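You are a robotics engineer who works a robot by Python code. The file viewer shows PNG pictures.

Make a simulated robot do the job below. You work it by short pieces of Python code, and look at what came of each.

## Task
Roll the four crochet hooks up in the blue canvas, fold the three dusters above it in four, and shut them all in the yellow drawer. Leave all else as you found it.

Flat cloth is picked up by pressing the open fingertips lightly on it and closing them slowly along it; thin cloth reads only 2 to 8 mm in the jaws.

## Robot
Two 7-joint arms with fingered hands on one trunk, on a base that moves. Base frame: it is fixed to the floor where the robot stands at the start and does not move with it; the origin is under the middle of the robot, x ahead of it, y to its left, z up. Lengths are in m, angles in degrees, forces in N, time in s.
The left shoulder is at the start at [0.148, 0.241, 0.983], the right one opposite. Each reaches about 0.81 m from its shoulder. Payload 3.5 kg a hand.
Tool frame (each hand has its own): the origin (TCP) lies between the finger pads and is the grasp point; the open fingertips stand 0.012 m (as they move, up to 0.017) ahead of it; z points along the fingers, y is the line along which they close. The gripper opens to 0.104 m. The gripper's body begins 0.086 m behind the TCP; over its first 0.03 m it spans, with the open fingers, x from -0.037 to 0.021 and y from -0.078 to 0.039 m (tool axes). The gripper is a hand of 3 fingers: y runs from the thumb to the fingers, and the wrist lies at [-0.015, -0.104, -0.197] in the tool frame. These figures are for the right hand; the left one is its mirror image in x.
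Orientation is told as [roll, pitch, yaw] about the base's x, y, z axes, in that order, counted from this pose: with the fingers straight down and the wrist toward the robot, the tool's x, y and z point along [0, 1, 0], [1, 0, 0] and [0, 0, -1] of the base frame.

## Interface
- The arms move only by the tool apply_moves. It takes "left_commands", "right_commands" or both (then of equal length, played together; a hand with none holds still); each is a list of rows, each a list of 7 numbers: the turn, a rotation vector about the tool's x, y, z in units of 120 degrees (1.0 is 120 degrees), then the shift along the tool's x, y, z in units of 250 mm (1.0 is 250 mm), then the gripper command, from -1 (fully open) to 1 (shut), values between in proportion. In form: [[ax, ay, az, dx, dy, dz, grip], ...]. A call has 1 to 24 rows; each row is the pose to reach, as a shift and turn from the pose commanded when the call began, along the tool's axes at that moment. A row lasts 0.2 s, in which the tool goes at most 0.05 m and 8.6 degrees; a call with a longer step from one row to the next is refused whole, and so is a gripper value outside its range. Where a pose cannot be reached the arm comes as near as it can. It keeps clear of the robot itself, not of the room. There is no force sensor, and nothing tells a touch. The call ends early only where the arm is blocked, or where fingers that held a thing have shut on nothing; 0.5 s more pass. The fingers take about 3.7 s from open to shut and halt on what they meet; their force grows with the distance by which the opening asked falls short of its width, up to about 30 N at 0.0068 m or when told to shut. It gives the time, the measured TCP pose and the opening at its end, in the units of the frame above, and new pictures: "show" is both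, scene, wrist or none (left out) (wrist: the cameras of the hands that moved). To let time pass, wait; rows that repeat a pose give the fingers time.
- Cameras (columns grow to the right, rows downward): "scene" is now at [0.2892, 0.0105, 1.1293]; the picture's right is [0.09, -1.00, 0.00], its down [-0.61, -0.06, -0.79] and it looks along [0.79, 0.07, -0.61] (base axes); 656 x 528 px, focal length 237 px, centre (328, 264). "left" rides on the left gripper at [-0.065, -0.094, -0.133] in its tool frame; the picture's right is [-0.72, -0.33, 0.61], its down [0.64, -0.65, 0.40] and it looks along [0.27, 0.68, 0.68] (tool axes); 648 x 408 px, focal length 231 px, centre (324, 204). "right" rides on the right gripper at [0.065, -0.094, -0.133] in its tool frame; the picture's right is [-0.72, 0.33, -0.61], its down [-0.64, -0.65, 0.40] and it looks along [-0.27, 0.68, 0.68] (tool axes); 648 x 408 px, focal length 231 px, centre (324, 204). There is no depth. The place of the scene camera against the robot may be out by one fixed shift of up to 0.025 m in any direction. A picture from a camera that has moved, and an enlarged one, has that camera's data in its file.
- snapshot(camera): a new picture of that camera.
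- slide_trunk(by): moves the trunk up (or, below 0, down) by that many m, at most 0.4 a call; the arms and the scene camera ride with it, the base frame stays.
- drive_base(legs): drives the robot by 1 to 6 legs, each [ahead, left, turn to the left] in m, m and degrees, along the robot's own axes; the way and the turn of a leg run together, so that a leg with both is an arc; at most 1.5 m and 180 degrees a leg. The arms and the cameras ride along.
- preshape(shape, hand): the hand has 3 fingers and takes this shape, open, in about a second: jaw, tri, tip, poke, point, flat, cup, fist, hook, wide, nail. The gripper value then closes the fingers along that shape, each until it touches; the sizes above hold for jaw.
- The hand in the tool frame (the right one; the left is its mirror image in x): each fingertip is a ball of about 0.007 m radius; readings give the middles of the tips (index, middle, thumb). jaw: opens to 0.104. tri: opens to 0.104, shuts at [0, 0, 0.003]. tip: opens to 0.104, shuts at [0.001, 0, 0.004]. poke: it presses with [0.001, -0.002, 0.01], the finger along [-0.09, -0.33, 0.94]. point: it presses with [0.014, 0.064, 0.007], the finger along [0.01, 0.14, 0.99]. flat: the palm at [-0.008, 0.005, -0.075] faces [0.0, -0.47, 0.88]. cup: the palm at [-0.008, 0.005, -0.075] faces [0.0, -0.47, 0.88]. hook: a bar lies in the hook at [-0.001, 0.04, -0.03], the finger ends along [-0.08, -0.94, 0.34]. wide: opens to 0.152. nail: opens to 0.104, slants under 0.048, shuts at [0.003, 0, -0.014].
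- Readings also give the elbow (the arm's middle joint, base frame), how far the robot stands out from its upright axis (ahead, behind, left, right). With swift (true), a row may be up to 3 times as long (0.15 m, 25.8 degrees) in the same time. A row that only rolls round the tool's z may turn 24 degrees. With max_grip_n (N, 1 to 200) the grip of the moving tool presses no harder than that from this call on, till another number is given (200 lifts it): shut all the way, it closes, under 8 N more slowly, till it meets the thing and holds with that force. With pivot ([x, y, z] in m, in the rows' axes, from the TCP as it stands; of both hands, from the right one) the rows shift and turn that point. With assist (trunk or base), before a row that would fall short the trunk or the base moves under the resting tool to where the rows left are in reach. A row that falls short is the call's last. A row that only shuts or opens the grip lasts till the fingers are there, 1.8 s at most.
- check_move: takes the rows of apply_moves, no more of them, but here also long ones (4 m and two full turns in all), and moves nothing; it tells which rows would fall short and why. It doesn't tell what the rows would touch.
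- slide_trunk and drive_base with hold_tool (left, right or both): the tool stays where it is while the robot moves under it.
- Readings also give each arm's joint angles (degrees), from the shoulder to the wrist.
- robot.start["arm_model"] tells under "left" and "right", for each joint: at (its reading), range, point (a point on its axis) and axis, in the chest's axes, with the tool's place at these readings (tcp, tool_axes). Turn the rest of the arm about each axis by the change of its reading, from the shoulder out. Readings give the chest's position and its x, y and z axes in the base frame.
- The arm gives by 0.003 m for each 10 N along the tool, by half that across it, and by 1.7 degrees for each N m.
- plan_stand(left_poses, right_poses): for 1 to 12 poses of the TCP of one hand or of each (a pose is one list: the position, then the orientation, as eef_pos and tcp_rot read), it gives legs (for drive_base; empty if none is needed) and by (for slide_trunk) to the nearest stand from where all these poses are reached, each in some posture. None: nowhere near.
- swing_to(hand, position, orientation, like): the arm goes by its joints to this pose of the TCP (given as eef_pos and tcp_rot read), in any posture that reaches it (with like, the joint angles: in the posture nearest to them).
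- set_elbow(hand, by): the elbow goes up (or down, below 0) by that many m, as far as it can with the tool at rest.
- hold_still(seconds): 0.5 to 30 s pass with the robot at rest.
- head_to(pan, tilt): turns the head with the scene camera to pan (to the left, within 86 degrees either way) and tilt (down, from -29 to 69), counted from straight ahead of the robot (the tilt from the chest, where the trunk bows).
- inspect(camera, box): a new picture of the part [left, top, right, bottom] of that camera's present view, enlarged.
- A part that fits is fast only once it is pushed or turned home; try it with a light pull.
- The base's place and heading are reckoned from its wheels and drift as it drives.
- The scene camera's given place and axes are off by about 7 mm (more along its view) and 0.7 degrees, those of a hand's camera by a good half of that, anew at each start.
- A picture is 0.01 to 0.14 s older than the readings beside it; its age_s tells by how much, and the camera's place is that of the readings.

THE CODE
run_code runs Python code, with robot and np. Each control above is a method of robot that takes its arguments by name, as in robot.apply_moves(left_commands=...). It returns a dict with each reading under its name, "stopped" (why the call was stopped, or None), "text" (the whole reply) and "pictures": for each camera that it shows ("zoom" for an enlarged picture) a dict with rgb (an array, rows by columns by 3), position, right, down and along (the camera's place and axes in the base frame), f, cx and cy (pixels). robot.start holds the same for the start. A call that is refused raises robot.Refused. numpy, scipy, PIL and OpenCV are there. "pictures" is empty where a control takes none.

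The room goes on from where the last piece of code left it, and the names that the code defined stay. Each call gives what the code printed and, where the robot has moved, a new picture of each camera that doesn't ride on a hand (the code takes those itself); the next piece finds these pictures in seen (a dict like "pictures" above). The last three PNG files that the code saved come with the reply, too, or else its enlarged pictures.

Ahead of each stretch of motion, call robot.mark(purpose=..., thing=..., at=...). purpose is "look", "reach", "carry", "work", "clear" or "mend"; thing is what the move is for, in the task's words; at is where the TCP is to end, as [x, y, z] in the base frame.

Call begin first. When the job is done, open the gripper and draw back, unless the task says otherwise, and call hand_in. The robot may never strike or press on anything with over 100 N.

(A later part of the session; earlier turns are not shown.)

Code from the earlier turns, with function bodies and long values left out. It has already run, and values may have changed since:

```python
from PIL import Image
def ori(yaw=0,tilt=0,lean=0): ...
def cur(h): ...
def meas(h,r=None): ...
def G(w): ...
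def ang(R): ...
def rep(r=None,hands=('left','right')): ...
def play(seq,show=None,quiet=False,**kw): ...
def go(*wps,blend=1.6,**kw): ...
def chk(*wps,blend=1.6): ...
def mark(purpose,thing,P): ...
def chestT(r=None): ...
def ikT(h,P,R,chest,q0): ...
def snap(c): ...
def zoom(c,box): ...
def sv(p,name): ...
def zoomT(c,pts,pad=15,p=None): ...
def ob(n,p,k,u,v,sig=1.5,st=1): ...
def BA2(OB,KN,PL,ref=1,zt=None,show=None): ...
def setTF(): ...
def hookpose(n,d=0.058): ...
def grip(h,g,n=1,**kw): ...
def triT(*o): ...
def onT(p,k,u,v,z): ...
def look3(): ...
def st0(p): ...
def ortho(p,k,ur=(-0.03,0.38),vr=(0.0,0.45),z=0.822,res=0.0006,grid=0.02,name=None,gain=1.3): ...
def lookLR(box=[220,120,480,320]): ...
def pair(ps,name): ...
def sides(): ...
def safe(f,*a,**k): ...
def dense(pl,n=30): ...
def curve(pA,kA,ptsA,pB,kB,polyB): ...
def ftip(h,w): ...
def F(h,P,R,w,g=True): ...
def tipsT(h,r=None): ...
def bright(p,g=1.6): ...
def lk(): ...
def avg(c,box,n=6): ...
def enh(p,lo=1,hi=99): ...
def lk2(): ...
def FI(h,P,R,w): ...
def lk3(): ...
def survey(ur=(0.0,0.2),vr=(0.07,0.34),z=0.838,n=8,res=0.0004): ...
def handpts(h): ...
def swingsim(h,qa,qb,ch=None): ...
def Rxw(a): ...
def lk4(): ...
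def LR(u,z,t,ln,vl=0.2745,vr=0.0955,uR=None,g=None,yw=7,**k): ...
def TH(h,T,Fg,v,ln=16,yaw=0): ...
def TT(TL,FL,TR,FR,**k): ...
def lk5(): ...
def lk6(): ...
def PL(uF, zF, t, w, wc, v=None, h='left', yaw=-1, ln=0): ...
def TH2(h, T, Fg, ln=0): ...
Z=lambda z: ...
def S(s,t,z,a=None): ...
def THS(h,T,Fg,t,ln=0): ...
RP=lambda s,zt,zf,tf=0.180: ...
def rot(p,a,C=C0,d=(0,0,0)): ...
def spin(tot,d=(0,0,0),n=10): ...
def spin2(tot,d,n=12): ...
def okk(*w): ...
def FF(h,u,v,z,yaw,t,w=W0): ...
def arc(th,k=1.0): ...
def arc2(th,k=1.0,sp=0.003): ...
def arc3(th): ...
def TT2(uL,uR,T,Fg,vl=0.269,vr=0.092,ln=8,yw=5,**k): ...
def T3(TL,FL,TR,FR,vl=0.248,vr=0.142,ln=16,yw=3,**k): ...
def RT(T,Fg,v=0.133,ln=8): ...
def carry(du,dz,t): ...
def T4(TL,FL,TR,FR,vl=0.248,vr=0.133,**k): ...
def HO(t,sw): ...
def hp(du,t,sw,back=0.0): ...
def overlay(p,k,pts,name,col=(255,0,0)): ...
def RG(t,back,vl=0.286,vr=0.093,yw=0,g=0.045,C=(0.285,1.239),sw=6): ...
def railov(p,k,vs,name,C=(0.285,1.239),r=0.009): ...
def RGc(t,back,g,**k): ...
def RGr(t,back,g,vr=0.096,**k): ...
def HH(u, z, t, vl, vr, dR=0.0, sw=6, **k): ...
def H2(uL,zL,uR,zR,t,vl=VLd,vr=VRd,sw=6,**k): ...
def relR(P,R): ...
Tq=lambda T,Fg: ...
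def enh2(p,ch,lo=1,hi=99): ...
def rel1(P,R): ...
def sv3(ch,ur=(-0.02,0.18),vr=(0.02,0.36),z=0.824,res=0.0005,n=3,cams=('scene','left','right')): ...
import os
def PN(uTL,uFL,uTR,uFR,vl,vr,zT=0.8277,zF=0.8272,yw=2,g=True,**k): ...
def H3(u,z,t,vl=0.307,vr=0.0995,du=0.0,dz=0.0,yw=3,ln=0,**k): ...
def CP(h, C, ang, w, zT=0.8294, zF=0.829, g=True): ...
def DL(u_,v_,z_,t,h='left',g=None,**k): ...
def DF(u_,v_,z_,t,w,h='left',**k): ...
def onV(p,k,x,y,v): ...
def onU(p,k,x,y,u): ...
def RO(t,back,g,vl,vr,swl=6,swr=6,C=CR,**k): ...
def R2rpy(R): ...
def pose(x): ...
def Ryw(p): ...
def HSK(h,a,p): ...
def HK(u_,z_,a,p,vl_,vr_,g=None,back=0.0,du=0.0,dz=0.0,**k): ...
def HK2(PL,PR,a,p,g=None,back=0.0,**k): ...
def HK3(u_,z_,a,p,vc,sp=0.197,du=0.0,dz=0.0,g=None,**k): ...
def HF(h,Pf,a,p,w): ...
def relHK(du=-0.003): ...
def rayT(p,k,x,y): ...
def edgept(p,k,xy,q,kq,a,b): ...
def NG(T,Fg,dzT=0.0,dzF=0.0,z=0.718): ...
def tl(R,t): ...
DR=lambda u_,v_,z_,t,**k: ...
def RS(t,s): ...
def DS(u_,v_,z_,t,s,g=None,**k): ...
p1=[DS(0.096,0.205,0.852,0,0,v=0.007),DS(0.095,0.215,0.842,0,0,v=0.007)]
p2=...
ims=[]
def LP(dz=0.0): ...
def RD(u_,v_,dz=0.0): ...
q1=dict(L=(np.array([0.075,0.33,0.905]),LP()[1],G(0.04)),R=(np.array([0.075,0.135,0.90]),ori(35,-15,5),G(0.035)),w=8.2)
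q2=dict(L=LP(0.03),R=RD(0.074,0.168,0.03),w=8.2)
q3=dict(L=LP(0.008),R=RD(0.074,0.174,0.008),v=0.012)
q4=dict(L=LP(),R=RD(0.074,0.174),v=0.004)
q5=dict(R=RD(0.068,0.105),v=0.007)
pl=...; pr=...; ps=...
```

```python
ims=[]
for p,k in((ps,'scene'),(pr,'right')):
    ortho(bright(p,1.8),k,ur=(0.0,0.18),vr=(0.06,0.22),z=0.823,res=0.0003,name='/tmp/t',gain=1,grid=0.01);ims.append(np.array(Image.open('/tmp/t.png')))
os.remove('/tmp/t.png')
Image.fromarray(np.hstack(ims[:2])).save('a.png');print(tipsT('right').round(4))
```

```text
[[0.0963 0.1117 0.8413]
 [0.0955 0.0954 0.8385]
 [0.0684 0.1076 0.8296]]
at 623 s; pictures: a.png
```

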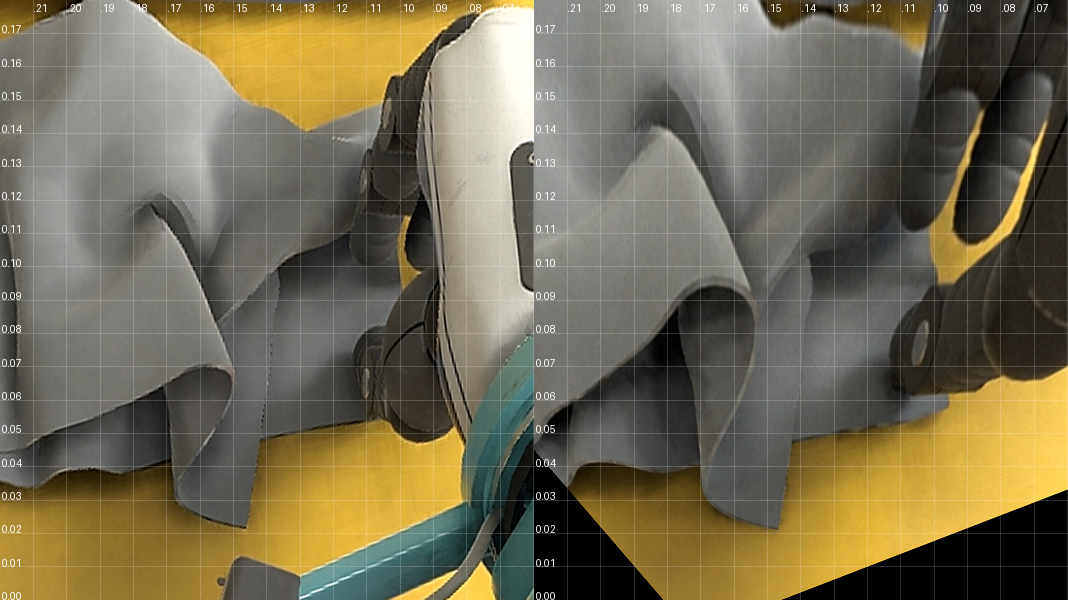

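```python
def RP(uT,uF,dz=0.0,g=True):
    a=TH('right',(uT,0.8275+dz),(uF,0.8272+dz),0.115,ln=0,yaw=5)
    return a if g is True else (a[0],a[1],g)
q1=dict(R=RD(0.067,0.106,0.009),v=0.005)
q2=dict(R=RP(0.059,0.096,0.008),v=0.008,w=6)
q3=dict(R=RP(0.059,0.096),v=0.004)
q4=dict(R=RP(0.063,0.083),gv=0.05)
q5=dict(R=RP(0.0645,0.0805,g=1),gv=0.05)
if okk(q1,q2,q3,q4,q5):
    mark('reach','grey duster',q3['R'][0])
    r=safe(go,q1,q2,q3,max_grip_n=14);print(tipsT('right').round(4))
    r=safe(go,q4,q5,dict(n=3),max_grip_n=14);print(tipsT('right').round(4))
    pr=avg('right',[230,190,380,310],3);pl=avg('left',[430,150,600,290],2)
    sv(bright(pr,1.8),'b');sv(bright(pl,1.7),'c')
```

```text
rows 10 clock 625.3
right T [0.078  0.1178 0.8334] yaw,tilt,lean [ 5.1 -1.2  0.1] err [0.4 1.2 2.5] w 0.022 elb [-0.21 -0.12  1.03] q [40.3, 15.4, -57.1, 86.2, 8.2, -69.2, 51.6]
[[0.094  0.1246 0.8296]
 [0.0973 0.1081 0.8302]
 [0.059  0.1161 0.8303]]
rows 14 clock 628.2
right T [0.0731 0.1164 0.8317] yaw,tilt,lean [ 5.1 -2.4 -0.1] err [0.5 0.7 0.8] w 0.011 elb [-0.22 -0.12  1.02] q [39.0, 16.2, -57.4, 88.0, 6.3, -69.0, 52.7]
[[0.0814 0.1218 0.8303]
 [0.0823 0.1064 0.8295]
 [0.0674 0.1181 0.8319]]
at 628 s; pictures: scene, b.png, c.png
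```

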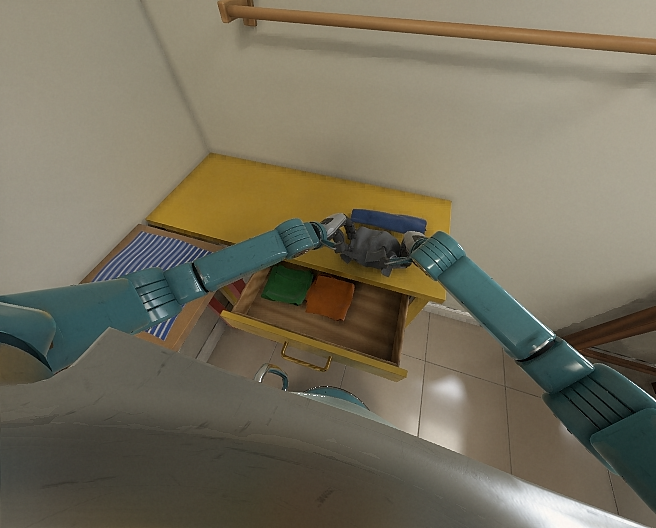

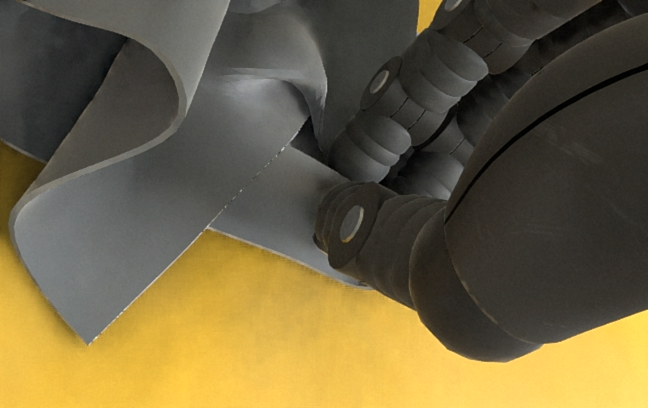

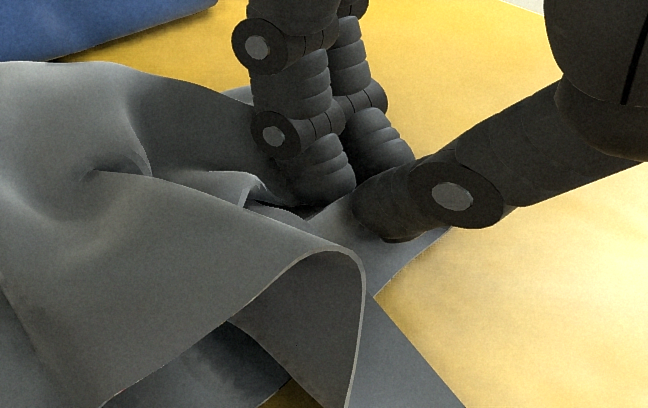

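```python
P_,R_=cur('right')
q1=dict(R=(P_+[0,0,0.025],R_,1),L=LP(0.02),v=0.004)
mark('mend','grey duster',P_+[0,0,0.025])
r=safe(go,q1,max_grip_n=14);print(tipsT('right').round(4))
pr=avg('right',[200,170,400,330],3);pl=avg('left',[400,110,620,310],2)
sv(bright(pr,1.8),'b');sv(bright(pl,1.7),'c')
```

```text
rows 8 clock 630.1
left T [0.093  0.2656 0.8574] yaw,tilt,lean [ -0.1 -11.1 -29.8] err [-0.1  0.3  0.1] w 0.0224 elb [-0.26  0.54  1.02] q [30.2, 28.2, -48.4, 93.3, 12.8, -40.1, 68.1]
right T [0.0723 0.1163 0.856 ] yaw,tilt,lean [ 5.1 -2.3 -0.2] err [-0.3  0.6  0.1] w 0.011 elb [-0.21 -0.13  1.03] q [40.1, 16.7, -56.3, 92.0, 7.8, -73.3, 51.7]
[[0.0806 0.1217 0.8545]
 [0.0815 0.1063 0.8538]
 [0.0666 0.118  0.8562]]
at 630 s; pictures: scene, b.png, c.png
```

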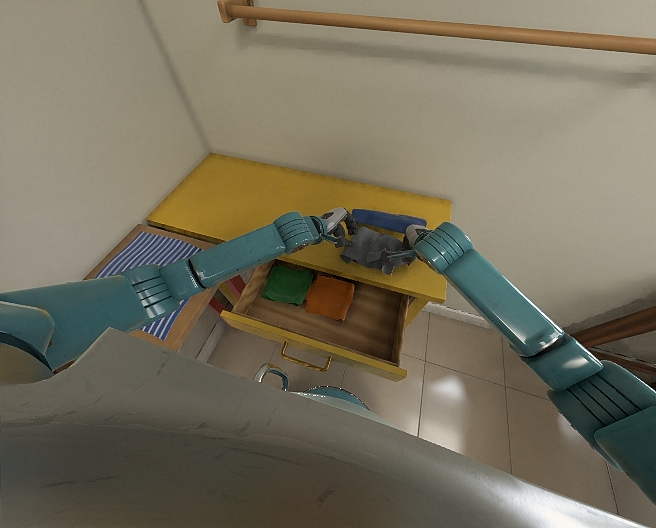

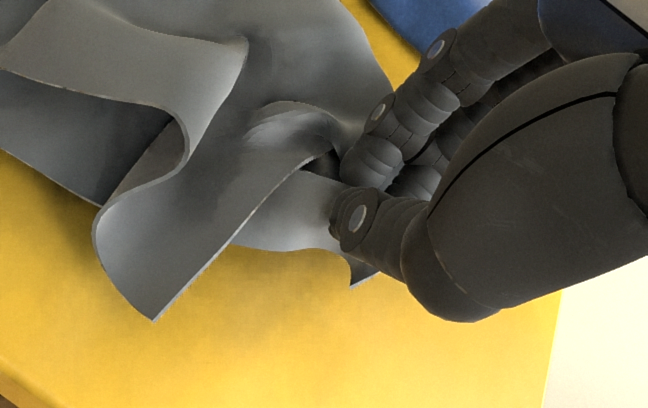

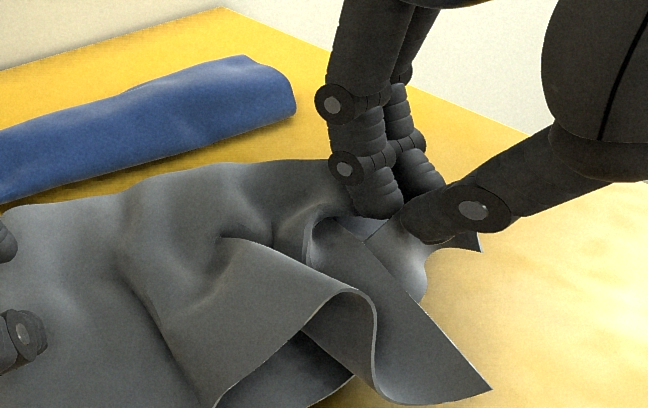

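```python
print(triT((pr,'right',352,288),(pl,'left',481,251)),triT((pr,'right',153,320),(pl,'left',492,389)),triT((pr,'right',335,254),(pl,'left',432,257)))
pl=avg('left',[490,160,600,230],4);q=dict(pl);q['rgb']=(255*np.clip(pl['rgb']/255.*1.6,0,1)**0.7).astype('u1');sv(q,'a')
```

```text
(array([0.0553, 0.1039, 0.8441]), [0.0001, 0.0001]) (array([0.0169, 0.1437, 0.8431]), [0.0001, 0.0001]) (array([0.0643, 0.1102, 0.836 ]), [0.0006, 0.0006])
at 630 s; pictures: a.png
```

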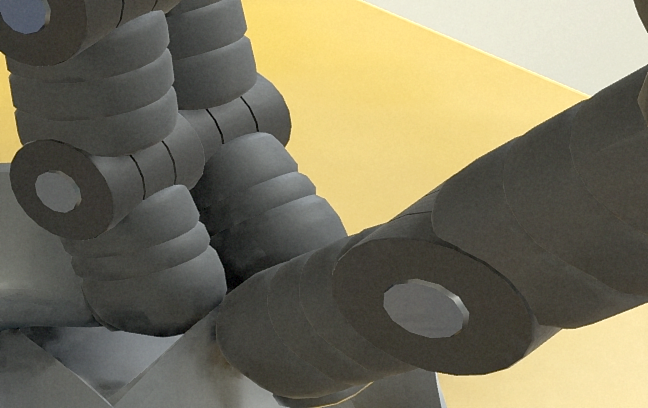

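```python
q1=dict(R=([0.075,0.135,0.93],ori(5,-6),1),L=([0.07,0.33,0.90],ori(0,-18,-42),G(0.035)),v=0.012)
q2=dict(R=([0.08,0.165,1.08],ori(4,-22),1),L=([0.05,0.38,0.95],ori(0,-26,-65),G(0.05)),v=0.02)
q3=dict(R=([0.08,0.165,1.19],ori(3,-32),1),L=([0.04,0.37,0.975],HSK('left',58,8),G(0.056)),v=0.018)
if okk(q1,q2,q3):
    mark('mend','grey duster',q3['R'][0])
    r=safe(go,q1,q2,q3,max_grip_n=14)
    for i in range(4):ps=zoom('scene',[300,80,500,270])
    pl=snap('left');pr=snap('right')
    sv(bright(ps,1.7),'a');pair([bright(pl,1.3),bright(pr,1.3)],'b')
```

```text
rows 23 clock 635.2
left T [0.0402 0.3708 0.9744] yaw,tilt,lean [ 88.7  56.9 -82. ] err [ 0.2  0.8 -0.6] w 0.0547 elb [-0.42  0.57  1.  ] q [-5.6, 32.0, -12.8, 111.8, 25.3, -9.6, 95.3]
right T [0.0803 0.1657 1.1907] yaw,tilt,lean [  3.  -32.   -0.2] err [0.3 0.7 0.7] w 0.0065 elb [-0.13 -0.08  1.13] q [64.8, 7.0, -52.0, 117.1, -1.3, -103.9, 50.7]
at 637 s; pictures: scene, a.png, b.png
```

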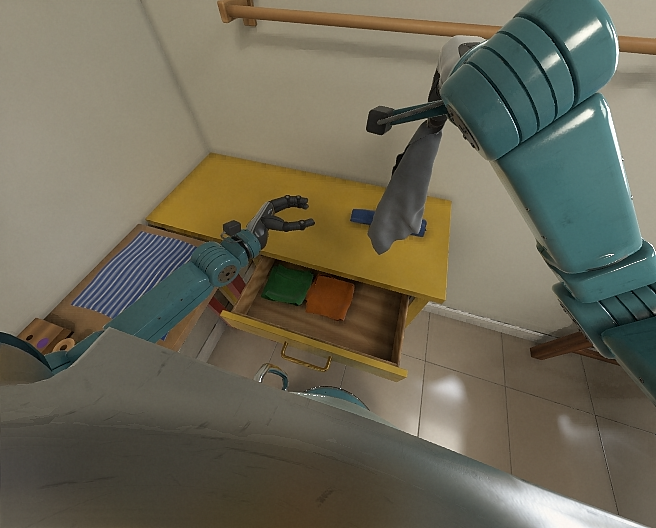

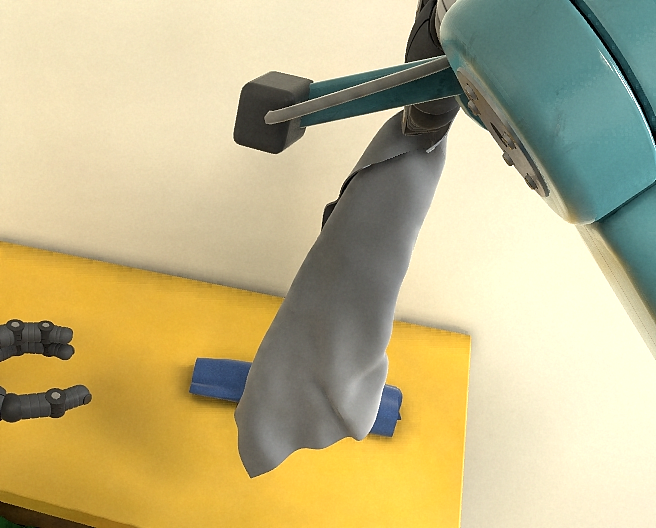

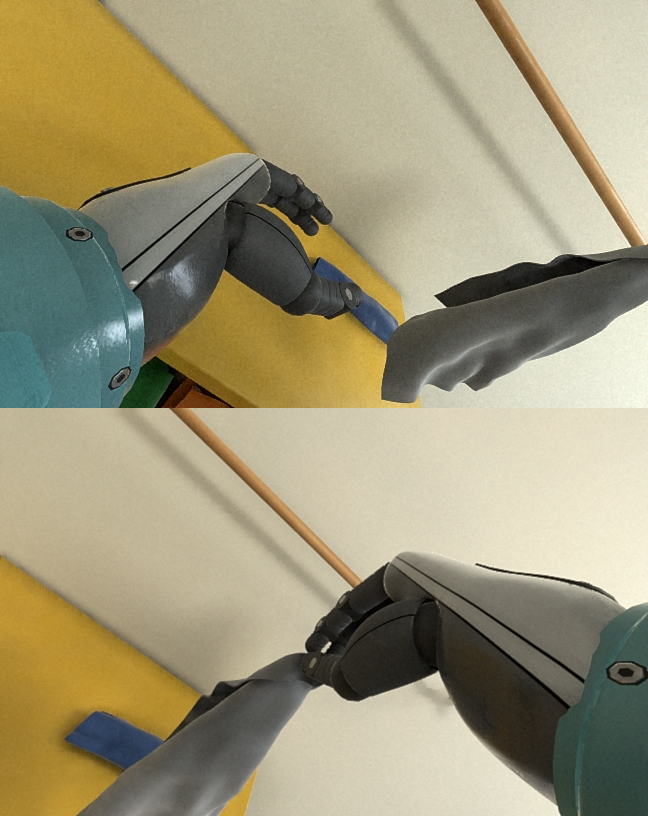

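```python
def gam(p,k=1.6,g=0.7):
    q=dict(p);q['rgb']=(255*np.clip(p['rgb']/255.*k,0,1)**g).astype('u1');return q
pl=avg('left',[370,230,648,408],5);sv(gam(pl,1.8),'a')
pr=avg('right',[60,220,360,408],5);sv(gam(pr,1.5),'b')
ps=avg('scene',[330,115,500,255],5);sv(gam(ps,1.6),'c')
```

```text
at 639 s; pictures: a.png, b.png, c.png
```

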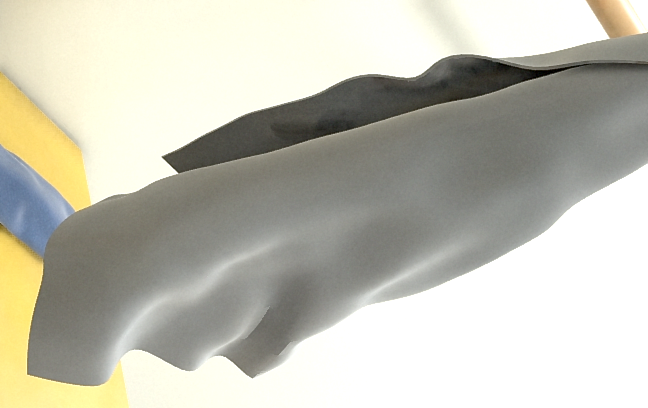

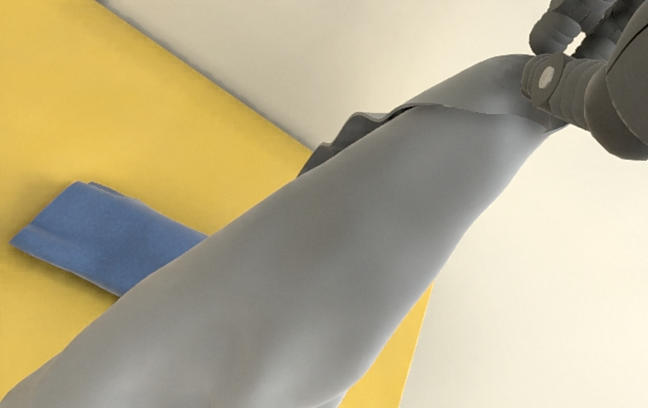

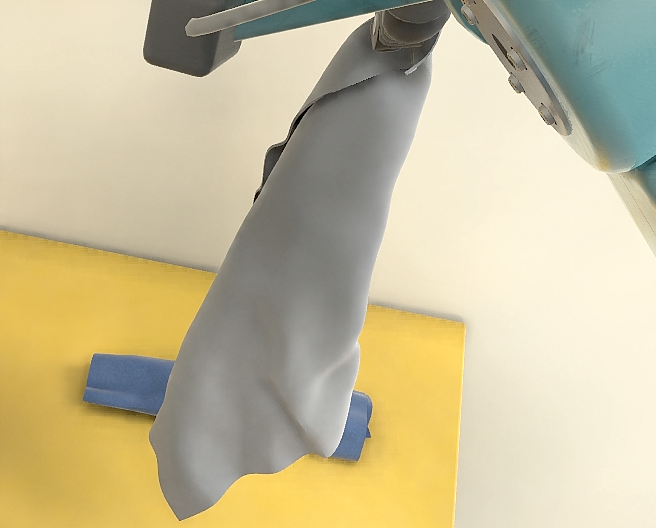

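```python
o,d=rayT(pl,'left',163,157);d=d/np.linalg.norm(d);Pp=cur('right')[0]
for s in np.arange(0.26,0.42,0.02):
    X=o+d*s;print(round(s,2),X.round(3),round(np.linalg.norm(X-Pp),3))
print('low',triT((ps,'scene',180,520),(pl,'left',28,376)))
print('edge a',triT((ps,'scene',268,152),(pl,'left',450,57)),triT((pr,'right',355,113),(pl,'left',450,57)))
print('edge b',triT((ps,'scene',255,196),(pl,'left',360,76)),triT((pr,'right',320,143),(pl,'left',360,76)))
print('oR?',triT((ps,'scene',330,456),(pl,'left',252,378)))
print('bulge',triT((ps,'scene',150,432),(pl,'left',46,240)))
```

```text
0.26 [0.068 0.254 0.998] 0.212
0.28 [0.082 0.24  0.993] 0.211
0.3 [0.095 0.226 0.988] 0.211
0.32 [0.108 0.212 0.983] 0.214
0.34 [0.122 0.198 0.978] 0.218
0.36 [0.135 0.184 0.973] 0.224
0.38 [0.148 0.17  0.968] 0.232
0.4 [0.161 0.156 0.963] 0.241
low (array([0.0444, 0.1934, 0.878 ]), [0.0009, 0.0009])
edge a (array([0.1054, 0.1993, 1.1073]), [0.0007, 0.0007]) (array([0.105 , 0.2003, 1.1073]), [0.001, 0.001])
edge b (array([0.1143, 0.2002, 1.0771]), [0.0004, 0.0004]) (array([0.114 , 0.2013, 1.0773]), [0.001, 0.001])
oR? (array([0.0594, 0.1188, 0.9553]), [0.0008, 0.0008])
bulge (array([0.0791, 0.227 , 0.9186]), [0.0003, 0.0003])
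at 639 s; pictures: none, as the robot has not moved
```

```python
Rl=HSK('left',62,0)
q1=dict(R=([0.085,0.165,1.19],ori(72,-32),1),L=(np.array([0.088,0.21,0.985])-Rl[:,2]*0.095,Rl,G(0.05)),w=5)
if okk(q1):
    r=safe(go,q1,max_grip_n=14)
    for i in range(4):ps=zoom('scene',[330,115,500,255])
    pl=avg('left',[290,150,600,400],3);pr=snap('right');ps=avg('scene',[330,115,500,255],3)
    sv(gam(ps,1.5),'a');sv(gam(pl,1.6),'b');sv(gam(pr,1.3),'c')
```

```text
rows 16 clock 642.4
left T [0.0438 0.2945 0.9849] yaw,tilt,lean [ 27.9   0.  -89.8] err [ 0.4  0.7 -0.1] w 0.0505 elb [-0.4   0.53  0.98] q [-0.8, 23.1, -20.1, 108.0, 20.3, -4.0, 89.1]
right T [0.0853 0.1663 1.1902] yaw,tilt,lean [ 72.2 -32.1  -0. ] err [0.3 1.3 0.2] w 0.0061 elb [-0.14 -0.17  1.15] q [66.3, 24.6, -37.4, 93.0, 87.6, -62.8, -23.7]
at 643 s; pictures: scene, a.png, b.png, c.png
```

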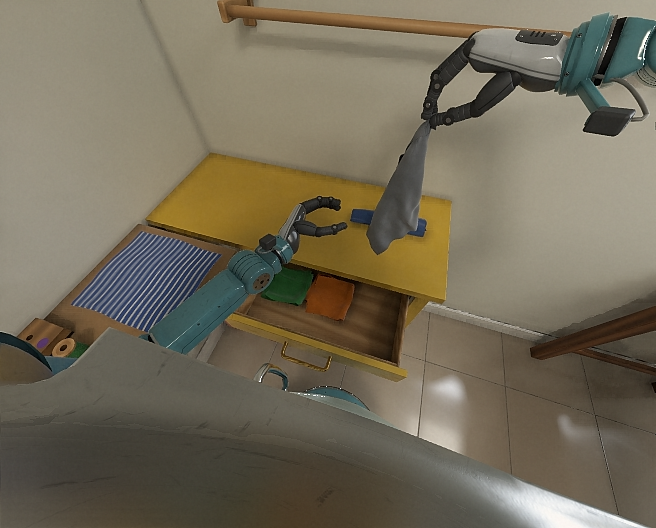

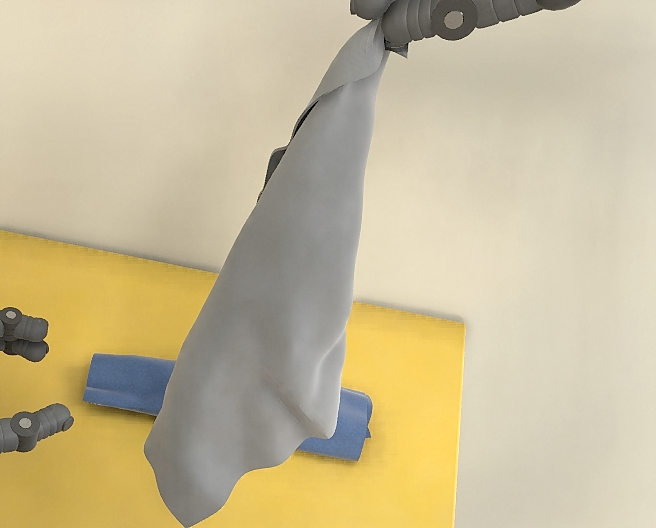

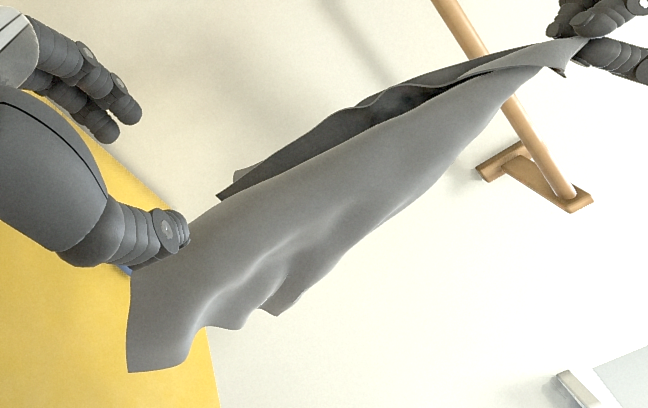

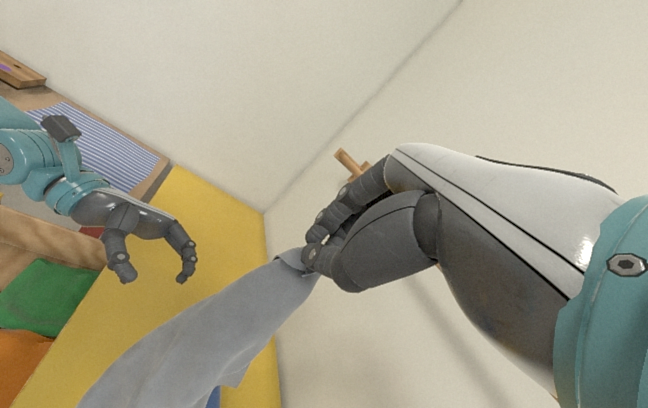

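```python
zl=avg('left',[370,170,530,270],6);sv(gam(zl,2.2,0.6),'a')
o2,d2=rayT(pl,'left',216,196);d2=d2/np.linalg.norm(d2)
print(o,o2)
Pp=cur('right')[0]
for s in np.arange(0.2,0.36,0.02):
    X=o2+d2*s;w_=X-o;print(round(s,2),X.round(3),round(np.linalg.norm(X-Pp),3),'miss old ray',(w_-d*(w_@d)).round(3))
print('low',triT((ps,'scene',186,526),(pl,'left',128,373)))
print('edge a',triT((ps,'scene',273,152),(pl,'left',385,90)))
print(tipsT('right').round(3),triT((ps,'scene',383,18),(pl,'left',588,39)),triT((ps,'scene',407,57),(pl,'left',565,78)))
```

```text
[-0.1048  0.4371  1.0632] [-0.1069  0.3714  1.0529]
0.2 [0.045 0.253 0.999] 0.214 miss old ray [-0.014 -0.012 -0.003]
0.22 [0.06  0.241 0.994] 0.212 miss old ray [-0.012 -0.01  -0.003]
0.24 [0.075 0.229 0.989] 0.211 miss old ray [-0.01  -0.008 -0.003]
0.26 [0.09  0.217 0.983] 0.213 miss old ray [-0.008 -0.006 -0.004]
0.28 [0.106 0.205 0.978] 0.217 miss old ray [-0.005 -0.004 -0.004]
0.3 [0.121 0.193 0.973] 0.222 miss old ray [-0.003 -0.002 -0.005]
0.32 [0.136 0.182 0.967] 0.229 miss old ray [-0.001  0.    -0.005]
0.34 [0.151 0.17  0.962] 0.237 miss old ray [ 0.001  0.002 -0.005]
low (array([0.0401, 0.1886, 0.8782]), [0.0013, 0.0013])
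edge a (array([0.109 , 0.1961, 1.1047]), [0.0018, 0.0018])
[[0.082 0.177 1.193]
 [0.097 0.169 1.192]
 [0.081 0.163 1.187]] (array([0.0822, 0.17  , 1.1865]), [0.0005, 0.0005]) (array([0.084 , 0.1549, 1.1716]), [0.0005, 0.0005])
at 643 s; pictures: a.png
```

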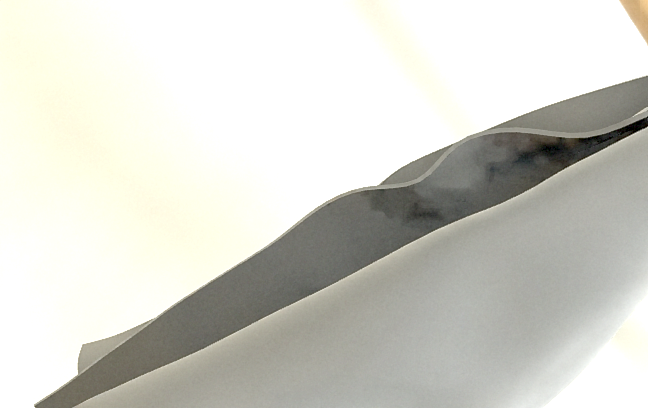

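```python
Rl=HSK('left',92,0)
q1=dict(L=(np.array([0.10,0.30,0.982]),HSK('left',78,0),G(0.045)),w=6)
q2=dict(L=(np.array([0.145,0.27,0.98]),Rl,G(0.04)),w=6,v=0.02)
if okk(q1,q2,dict(L=([0.135,0.175,0.98],Rl,None))):
    mark('reach','grey duster',[0.135,0.175,0.98])
    r=safe(go,q1,q2,max_grip_n=14)
    pl_old=pl
    pl=avg('left',[290,150,600,400],4);pf=snap('left')
    sv(gam(pl,1.8,0.65),'b');sv(gam(pf,1.3),'a')
```

```text
rows 7 clock 644.8
left T [0.1449 0.2709 0.9806] yaw,tilt,lean [ -2.   -0.  -89.9] err [-0.1  0.9  0.6] w 0.0399 elb [-0.18  0.56  1.1 ] q [57.8, 32.8, -82.5, 57.3, 20.9, 38.0, 131.9]
at 645 s; pictures: scene, b.png, a.png
```

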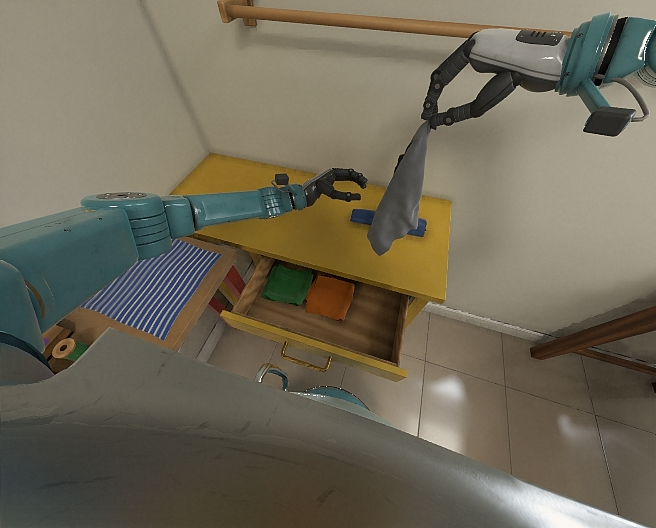

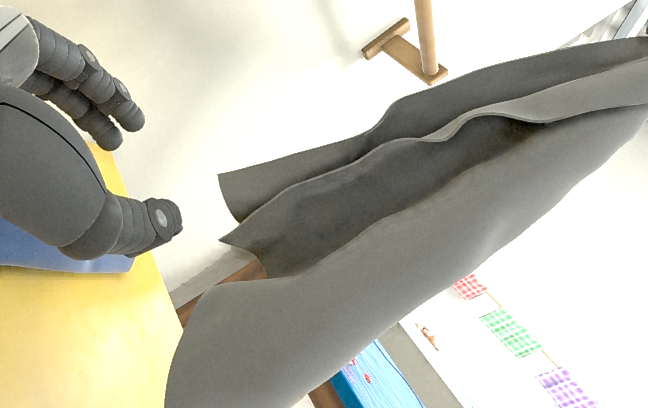

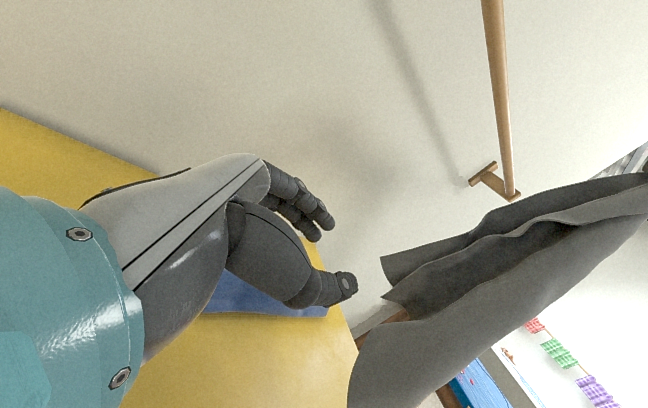

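```python
print('iL',triT((pl_old,'left',216,196),(pl,'left',218,240)))
print('oR',triT((pl_old,'left',235,172),(pl,'left',218,175)),triT((zl,'left',82,345),(pl,'left',218,175)))
print('iL hump a',triT((zl,'left',490,130),(pl,'left',475,115)))
print('iL hump b',triT((zl,'left',345,193),(pl,'left',400,140)))
for nm,xy in dict(iLlow=(262,260),iLlow2=(266,276),oRlow=(240,221),iLup=(250,213),oRup=(260,165),body=(290,277),body2=(215,285),body3=(350,240)).items():
    print(nm,[onV(pl,'left',*xy,v_).round(3) for v_ in (0.14,0.16,0.18,0.20)])
zl2=avg('left',[365,215,470,330],5);sv(gam(zl2,2.2,0.6),'a')
```

```text
iL (array([0.1192, 0.1949, 0.9726]), [0.0008, 0.0008])
oR (array([0.1619, 0.1701, 0.9857]), [0.0002, 0.0002]) (array([0.1612, 0.1716, 0.9862]), [0.0003, 0.0003])
iL hump a (array([0.1023, 0.1971, 1.1086]), [0.0015, 0.0015])
iL hump b (array([0.1093, 0.2011, 1.0771]), [0.0005, 0.0005])
iLlow [array([0.11 , 0.14 , 0.973]), array([0.106, 0.16 , 0.979]), array([0.102, 0.18 , 0.984]), array([0.098, 0.2  , 0.99 ])]
iLlow2 [array([0.101, 0.14 , 0.97 ]), array([0.098, 0.16 , 0.976]), array([0.094, 0.18 , 0.981]), array([0.091, 0.2  , 0.987])]
oRlow [array([0.138, 0.14 , 0.974]), array([0.132, 0.16 , 0.979]), array([0.126, 0.18 , 0.985]), array([0.12, 0.2 , 0.99])]
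iLup [array([0.139, 0.14 , 0.983]), array([0.133, 0.16 , 0.988]), array([0.126, 0.18 , 0.993]), array([0.12 , 0.2  , 0.997])]
oRup [array([0.163, 0.14 , 1.008]), array([0.155, 0.16 , 1.011]), array([0.147, 0.18 , 1.014]), array([0.139, 0.2  , 1.017])]
body [array([0.094, 0.14 , 0.983]), array([0.091, 0.16 , 0.988]), array([0.088, 0.18 , 0.993]), array([0.085, 0.2  , 0.997])]
body2 [array([0.113, 0.14 , 0.935]), array([0.108, 0.16 , 0.943]), array([0.104, 0.18 , 0.952]), array([0.099, 0.2  , 0.96 ])]
body3 [array([0.095, 0.14 , 1.026]), array([0.092, 0.16 , 1.028]), array([0.089, 0.18 , 1.029]), array([0.085, 0.2  , 1.031])]
at 645 s; pictures: a.png
```

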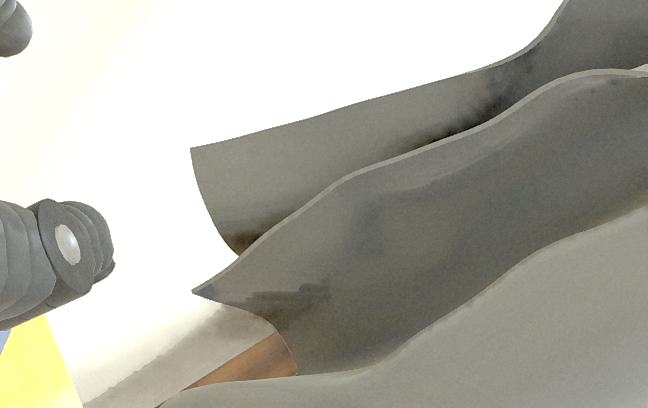

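```python
Rl=HSK('left',104,0);Pg=np.array([0.1165,0.180,0.990])
q1=dict(L=(Pg-Rl[:,2]*0.045+[0.003,0,0],Rl,G(0.028)),v=0.014,w=6)
q2=dict(L=(Pg,Rl,G(0.026)),v=0.01)
q3=dict(L=(Pg,Rl,1),gv=0.12)
if okk(q1,q2,q3):
    r=safe(go,q1,q2,q3,dict(n=2),max_grip_n=12)
    pl=avg('left',[250,140,480,340],3);pf=snap('left')
    sv(gam(pl,1.8,0.65),'b');sv(gam(pf,1.3),'a')
```

```text
rows 16 clock 650.1
left T [0.1163 0.1812 0.9898] yaw,tilt,lean [-103.8  -90.   -89.9] err [-0.2  1.2 -0.2] w 0.0019 elb [-0.15  0.52  1.11] q [62.0, 23.8, -88.0, 54.5, 16.1, 40.6, 137.0]
at 650 s; pictures: scene, b.png, a.png
```

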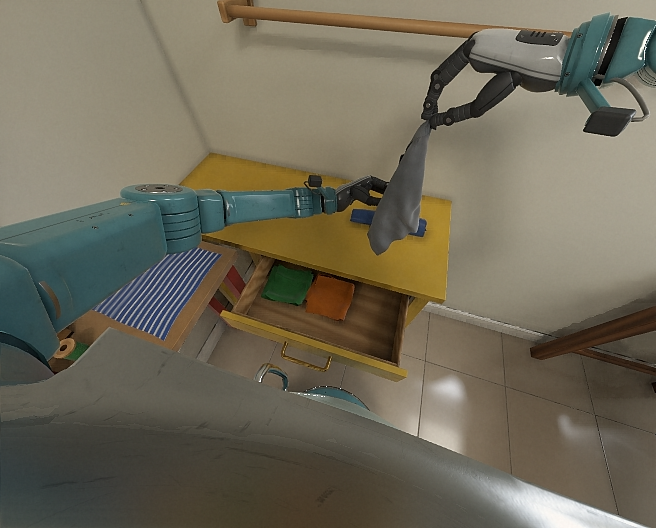

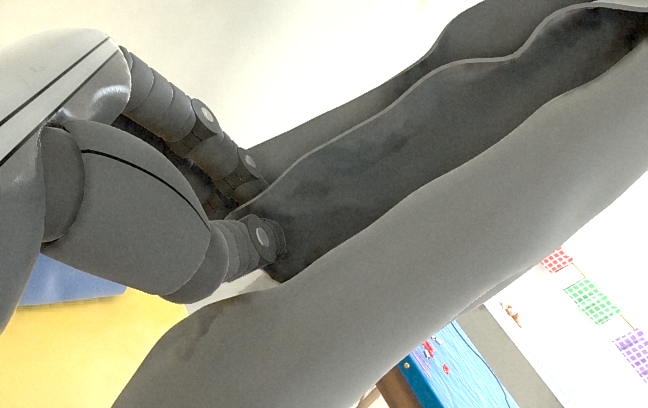

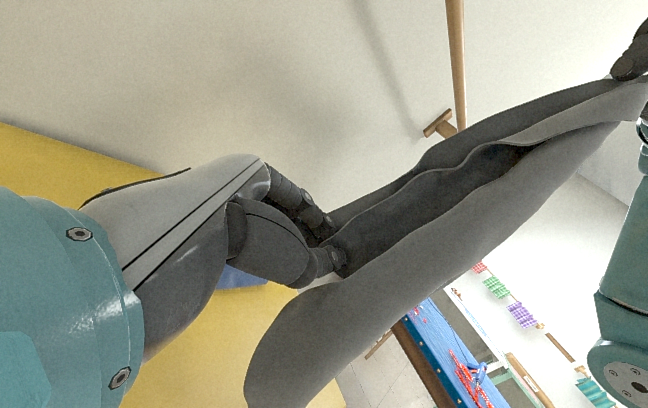

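```python
q1=dict(L=([0.105,0.235,1.022],ori(0,2,-62),1),R=([0.082,0.138,1.192],ori(48,-32),1),v=0.012,w=6)
q2=dict(L=([0.07,0.262,1.078],ori(0,-15,-32),1),R=([0.06,0.092,1.176],ori(22,-30),1),v=0.014,w=6)
q3=dict(L=([0.025,0.27,1.105],ori(-2,-25,-5),1),R=([0.025,0.072,1.105],ori(2,-25,5),1),v=0.014,w=6)
if okk(q1,q2,q3):
    mark('work','grey duster',q3['L'][0])
    r=safe(go,q1,q2,q3,max_grip_n=13)
    for i in range(4):ps=zoom('scene',[310,150,520,320])
    pl=snap('left');pr=snap('right')
    sv(gam(ps,1.5),'a');pair([gam(pl,1.2),gam(pr,1.2)],'b')
```

```text
rows 19 clock 654.4
left T [0.0251 0.2714 1.1048] yaw,tilt,lean [ -2.  -25.1  -4.7] err [ 0.1  1.4 -0.2] w 0.0 elb [-0.15  0.54  1.38] q [124.2, 28.6, -125.2, 135.8, 30.7, -78.4, 125.2]
right T [0.0251 0.0729 1.105 ] yaw,tilt,lean [  1.9 -24.9   4.6] err [ 0.1  0.9 -0. ] w 0.0042 elb [-0.19 -0.18  1.08] q [49.2, 28.1, -48.2, 137.0, 6.6, -101.2, 58.7]
at 656 s; pictures: scene, a.png, b.png
```

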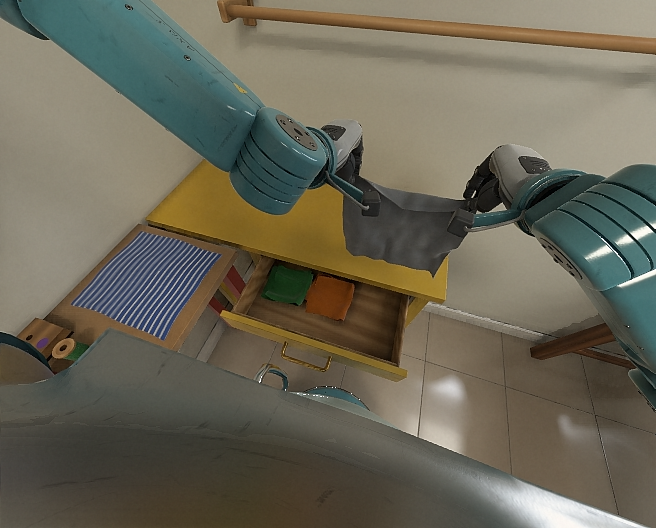

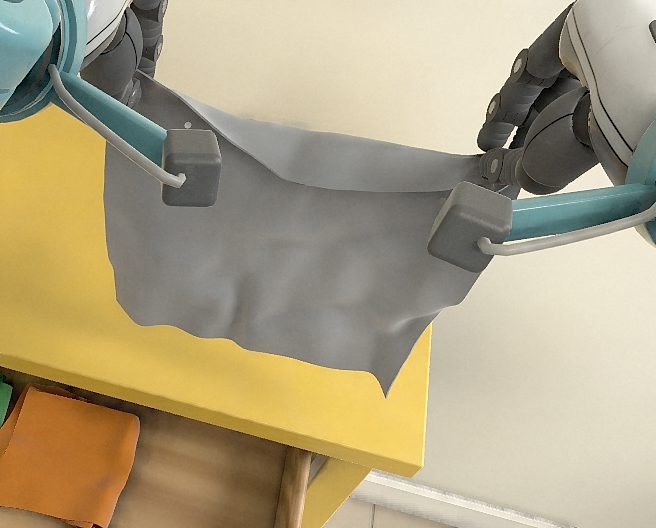

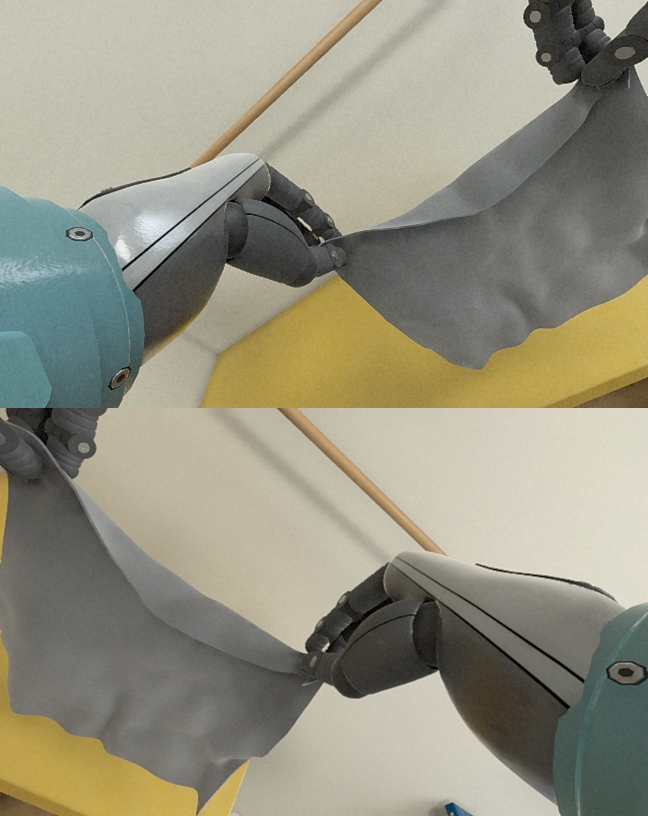

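```python
ps=avg('scene',[330,175,480,295],4);zl=avg('left',[380,200,648,400],4);zr=avg('right',[0,230,290,408],4)
sv(gam(ps,1.6),'a');sv(gam(zl,1.4),'b');sv(gam(zr,1.4),'c')
```

```text
at 656 s; pictures: a.png, b.png, c.png
```

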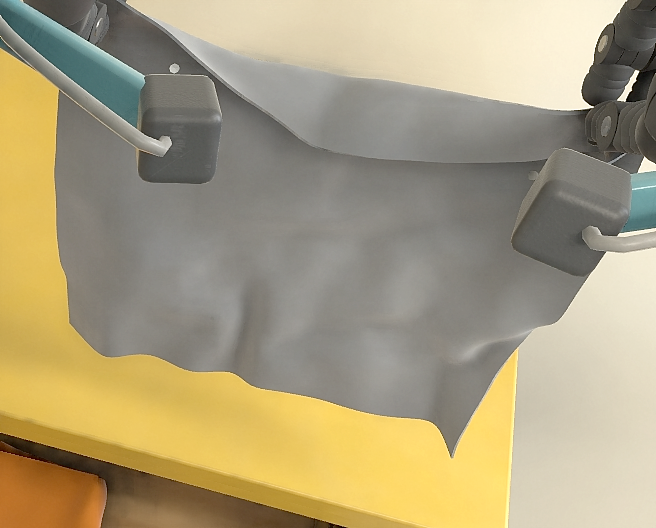

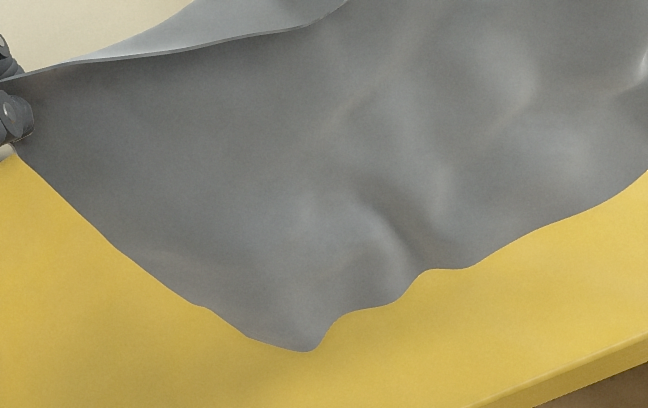

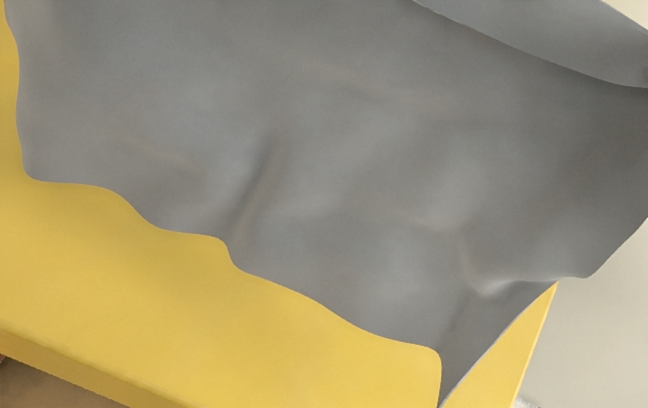

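```python
print('L1',triT((ps,'scene',70,322),(zl,'left',246,337)))
print('L0',triT((ps,'scene',66,275),(zl,'left',205,307)))
print('L2',triT((ps,'scene',105,356),(zl,'left',310,351)),triT((ps,'scene',105,356),(zr,'right',28,178)))
print('M',triT((ps,'scene',232,372),(zl,'left',428,269)),triT((ps,'scene',232,372),(zr,'right',222,238)))
print('R2',triT((ps,'scene',435,422),(zr,'right',437,350)))
print('Rc',triT((ps,'scene',452,458),(zr,'right',440,412)))
print('Rs',triT((ps,'scene',552,323),(zr,'right',588,277)))
```

```text
L1 (array([0.0408, 0.2702, 0.8727]), [0.0002, 0.0002])
L0 (array([0.0385, 0.2746, 0.9181]), [0.0001, 0.0001])
L2 (array([0.0204, 0.2437, 0.8767]), [0.0001, 0.0001]) (array([0.022 , 0.2441, 0.8746]), [0.0002, 0.0002])
M (array([0.026 , 0.1722, 0.8843]), [0.0002, 0.0002]) (array([0.0297, 0.1726, 0.8798]), [0.0007, 0.0007])
R2 (array([0.0222, 0.0647, 0.891 ]), [0.0017, 0.0017])
Rc (array([0.006 , 0.0509, 0.8848]), [0.0001, 0.0001])
Rs (array([0.0197, 0.0451, 0.9905]), [0.0005, 0.0005])
at 656 s; pictures: none, as the robot has not moved
```

```python
def HN(u_,z_,t,vl_=0.272,vr_=0.072,du=0.0,dz=0.0,ln=5,g=None,**k):
    return dict(L=(np.array([u_,vl_,z_]),ori(-2,t,-ln),g),R=(np.array([u_+du,vr_,z_+dz]),ori(2,t,ln),g),**k)
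e1=HN(0.017,1.058,-22,dz=-0.008,du=0.004,v=0.015)
e2=HN(0.027,1.044,-22,dz=-0.008,du=0.004,v=0.008)
e3=HN(0.055,1.026,-22,dz=-0.008,du=0.004,v=0.01)
e4=HN(0.146,0.932,-28,dz=-0.006,du=0.002,v=0.014)
e5=HN(0.118,0.906,-36,dz=-0.004,v=0.012)
e6=HN(0.052,0.84,-44,v=0.012)
if okk(e1,e2,e3,e4,e5,e6):
    mark('work','grey duster',e6['L'][0])
    r=safe(go,e1,e2,e3,e4,e5,max_grip_n=13)
    po=avg('scene',[315,190,475,318],3);sv(bright(po,1.8),'a')
    pl=snap('left');pr=snap('right');pair([bright(pl,1.3),bright(pr,1.3)],'b')
```

```text
rows 24 clock 661.2
left T [0.1181 0.2729 0.9059] yaw,tilt,lean [ -2.2 -36.   -5.2] err [ 0.1  0.9 -0.1] w 0.0 elb [-0.13  0.52  1.17] q [80.4, 24.1, -123.6, 98.1, -13.4, -73.6, 128.5]
right T [0.1179 0.0726 0.9017] yaw,tilt,lean [  2.1 -35.8   4.9] err [-0.1  0.6 -0.3] w 0.0042 elb [-0.26 -0.17  1.01] q [30.0, 25.7, -55.3, 98.4, -31.5, -52.2, 78.5]
at 661 s; pictures: scene, a.png, b.png
```

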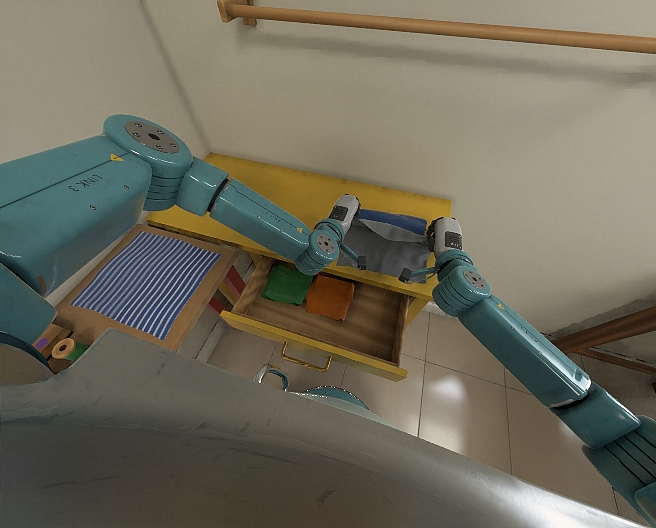

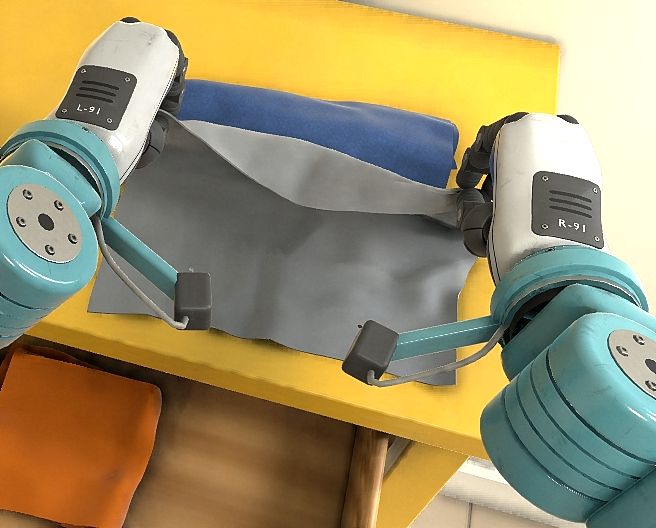

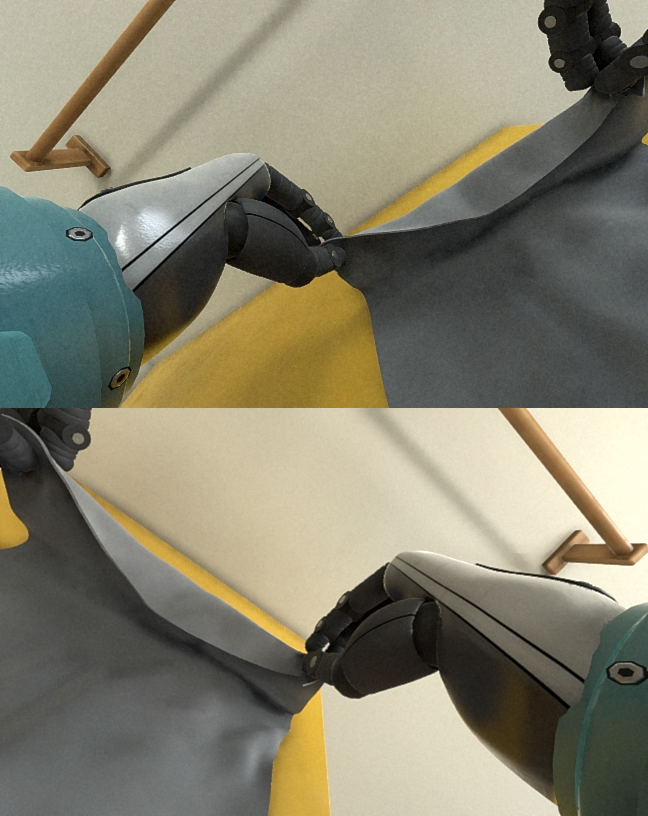

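```python
for nm,xy in dict(BL=(88,311),BR=(455,385),m1=(220,331),m2=(330,357),Lside=(125,185),Rside=(458,295)).items():print(nm,onT(po,'scene',*xy,0.823).round(4))
print('hem mid',triT((po,'scene',308,207),(pl,'left',482,217)),triT((po,'scene',308,207),(pr,'right',152,612-408)))
zl=avg('left',[260,180,400,300],3);zr=avg('right',[250,200,390,320],3);zlr=avg('left',[520,30,648,150],3);zrl=avg('right',[0,0,130,120],3)
Image.fromarray(np.hstack([gam(x,1.6)['rgb'][:400,:480] for x in (zl,zr)])).save('a.png')
Image.fromarray(np.hstack([gam(x,1.8)['rgb'][:400] for x in (zrl,zlr)])).save('b.png')
```

```text
BL [0.0128 0.2864 0.823 ]
BR [0.029  0.0492 0.823 ]
m1 [0.0237 0.1994 0.823 ]
m2 [0.0257 0.1277 0.823 ]
Lside [0.1241 0.2914 0.823 ]
Rside [0.0989 0.0535 0.823 ]
hem mid (array([0.1098, 0.1682, 0.866 ]), [0.0041, 0.0041]) (array([0.0908, 0.1678, 0.8818]), [0.0027, 0.0027])
at 661 s; pictures: a.png, b.png
```

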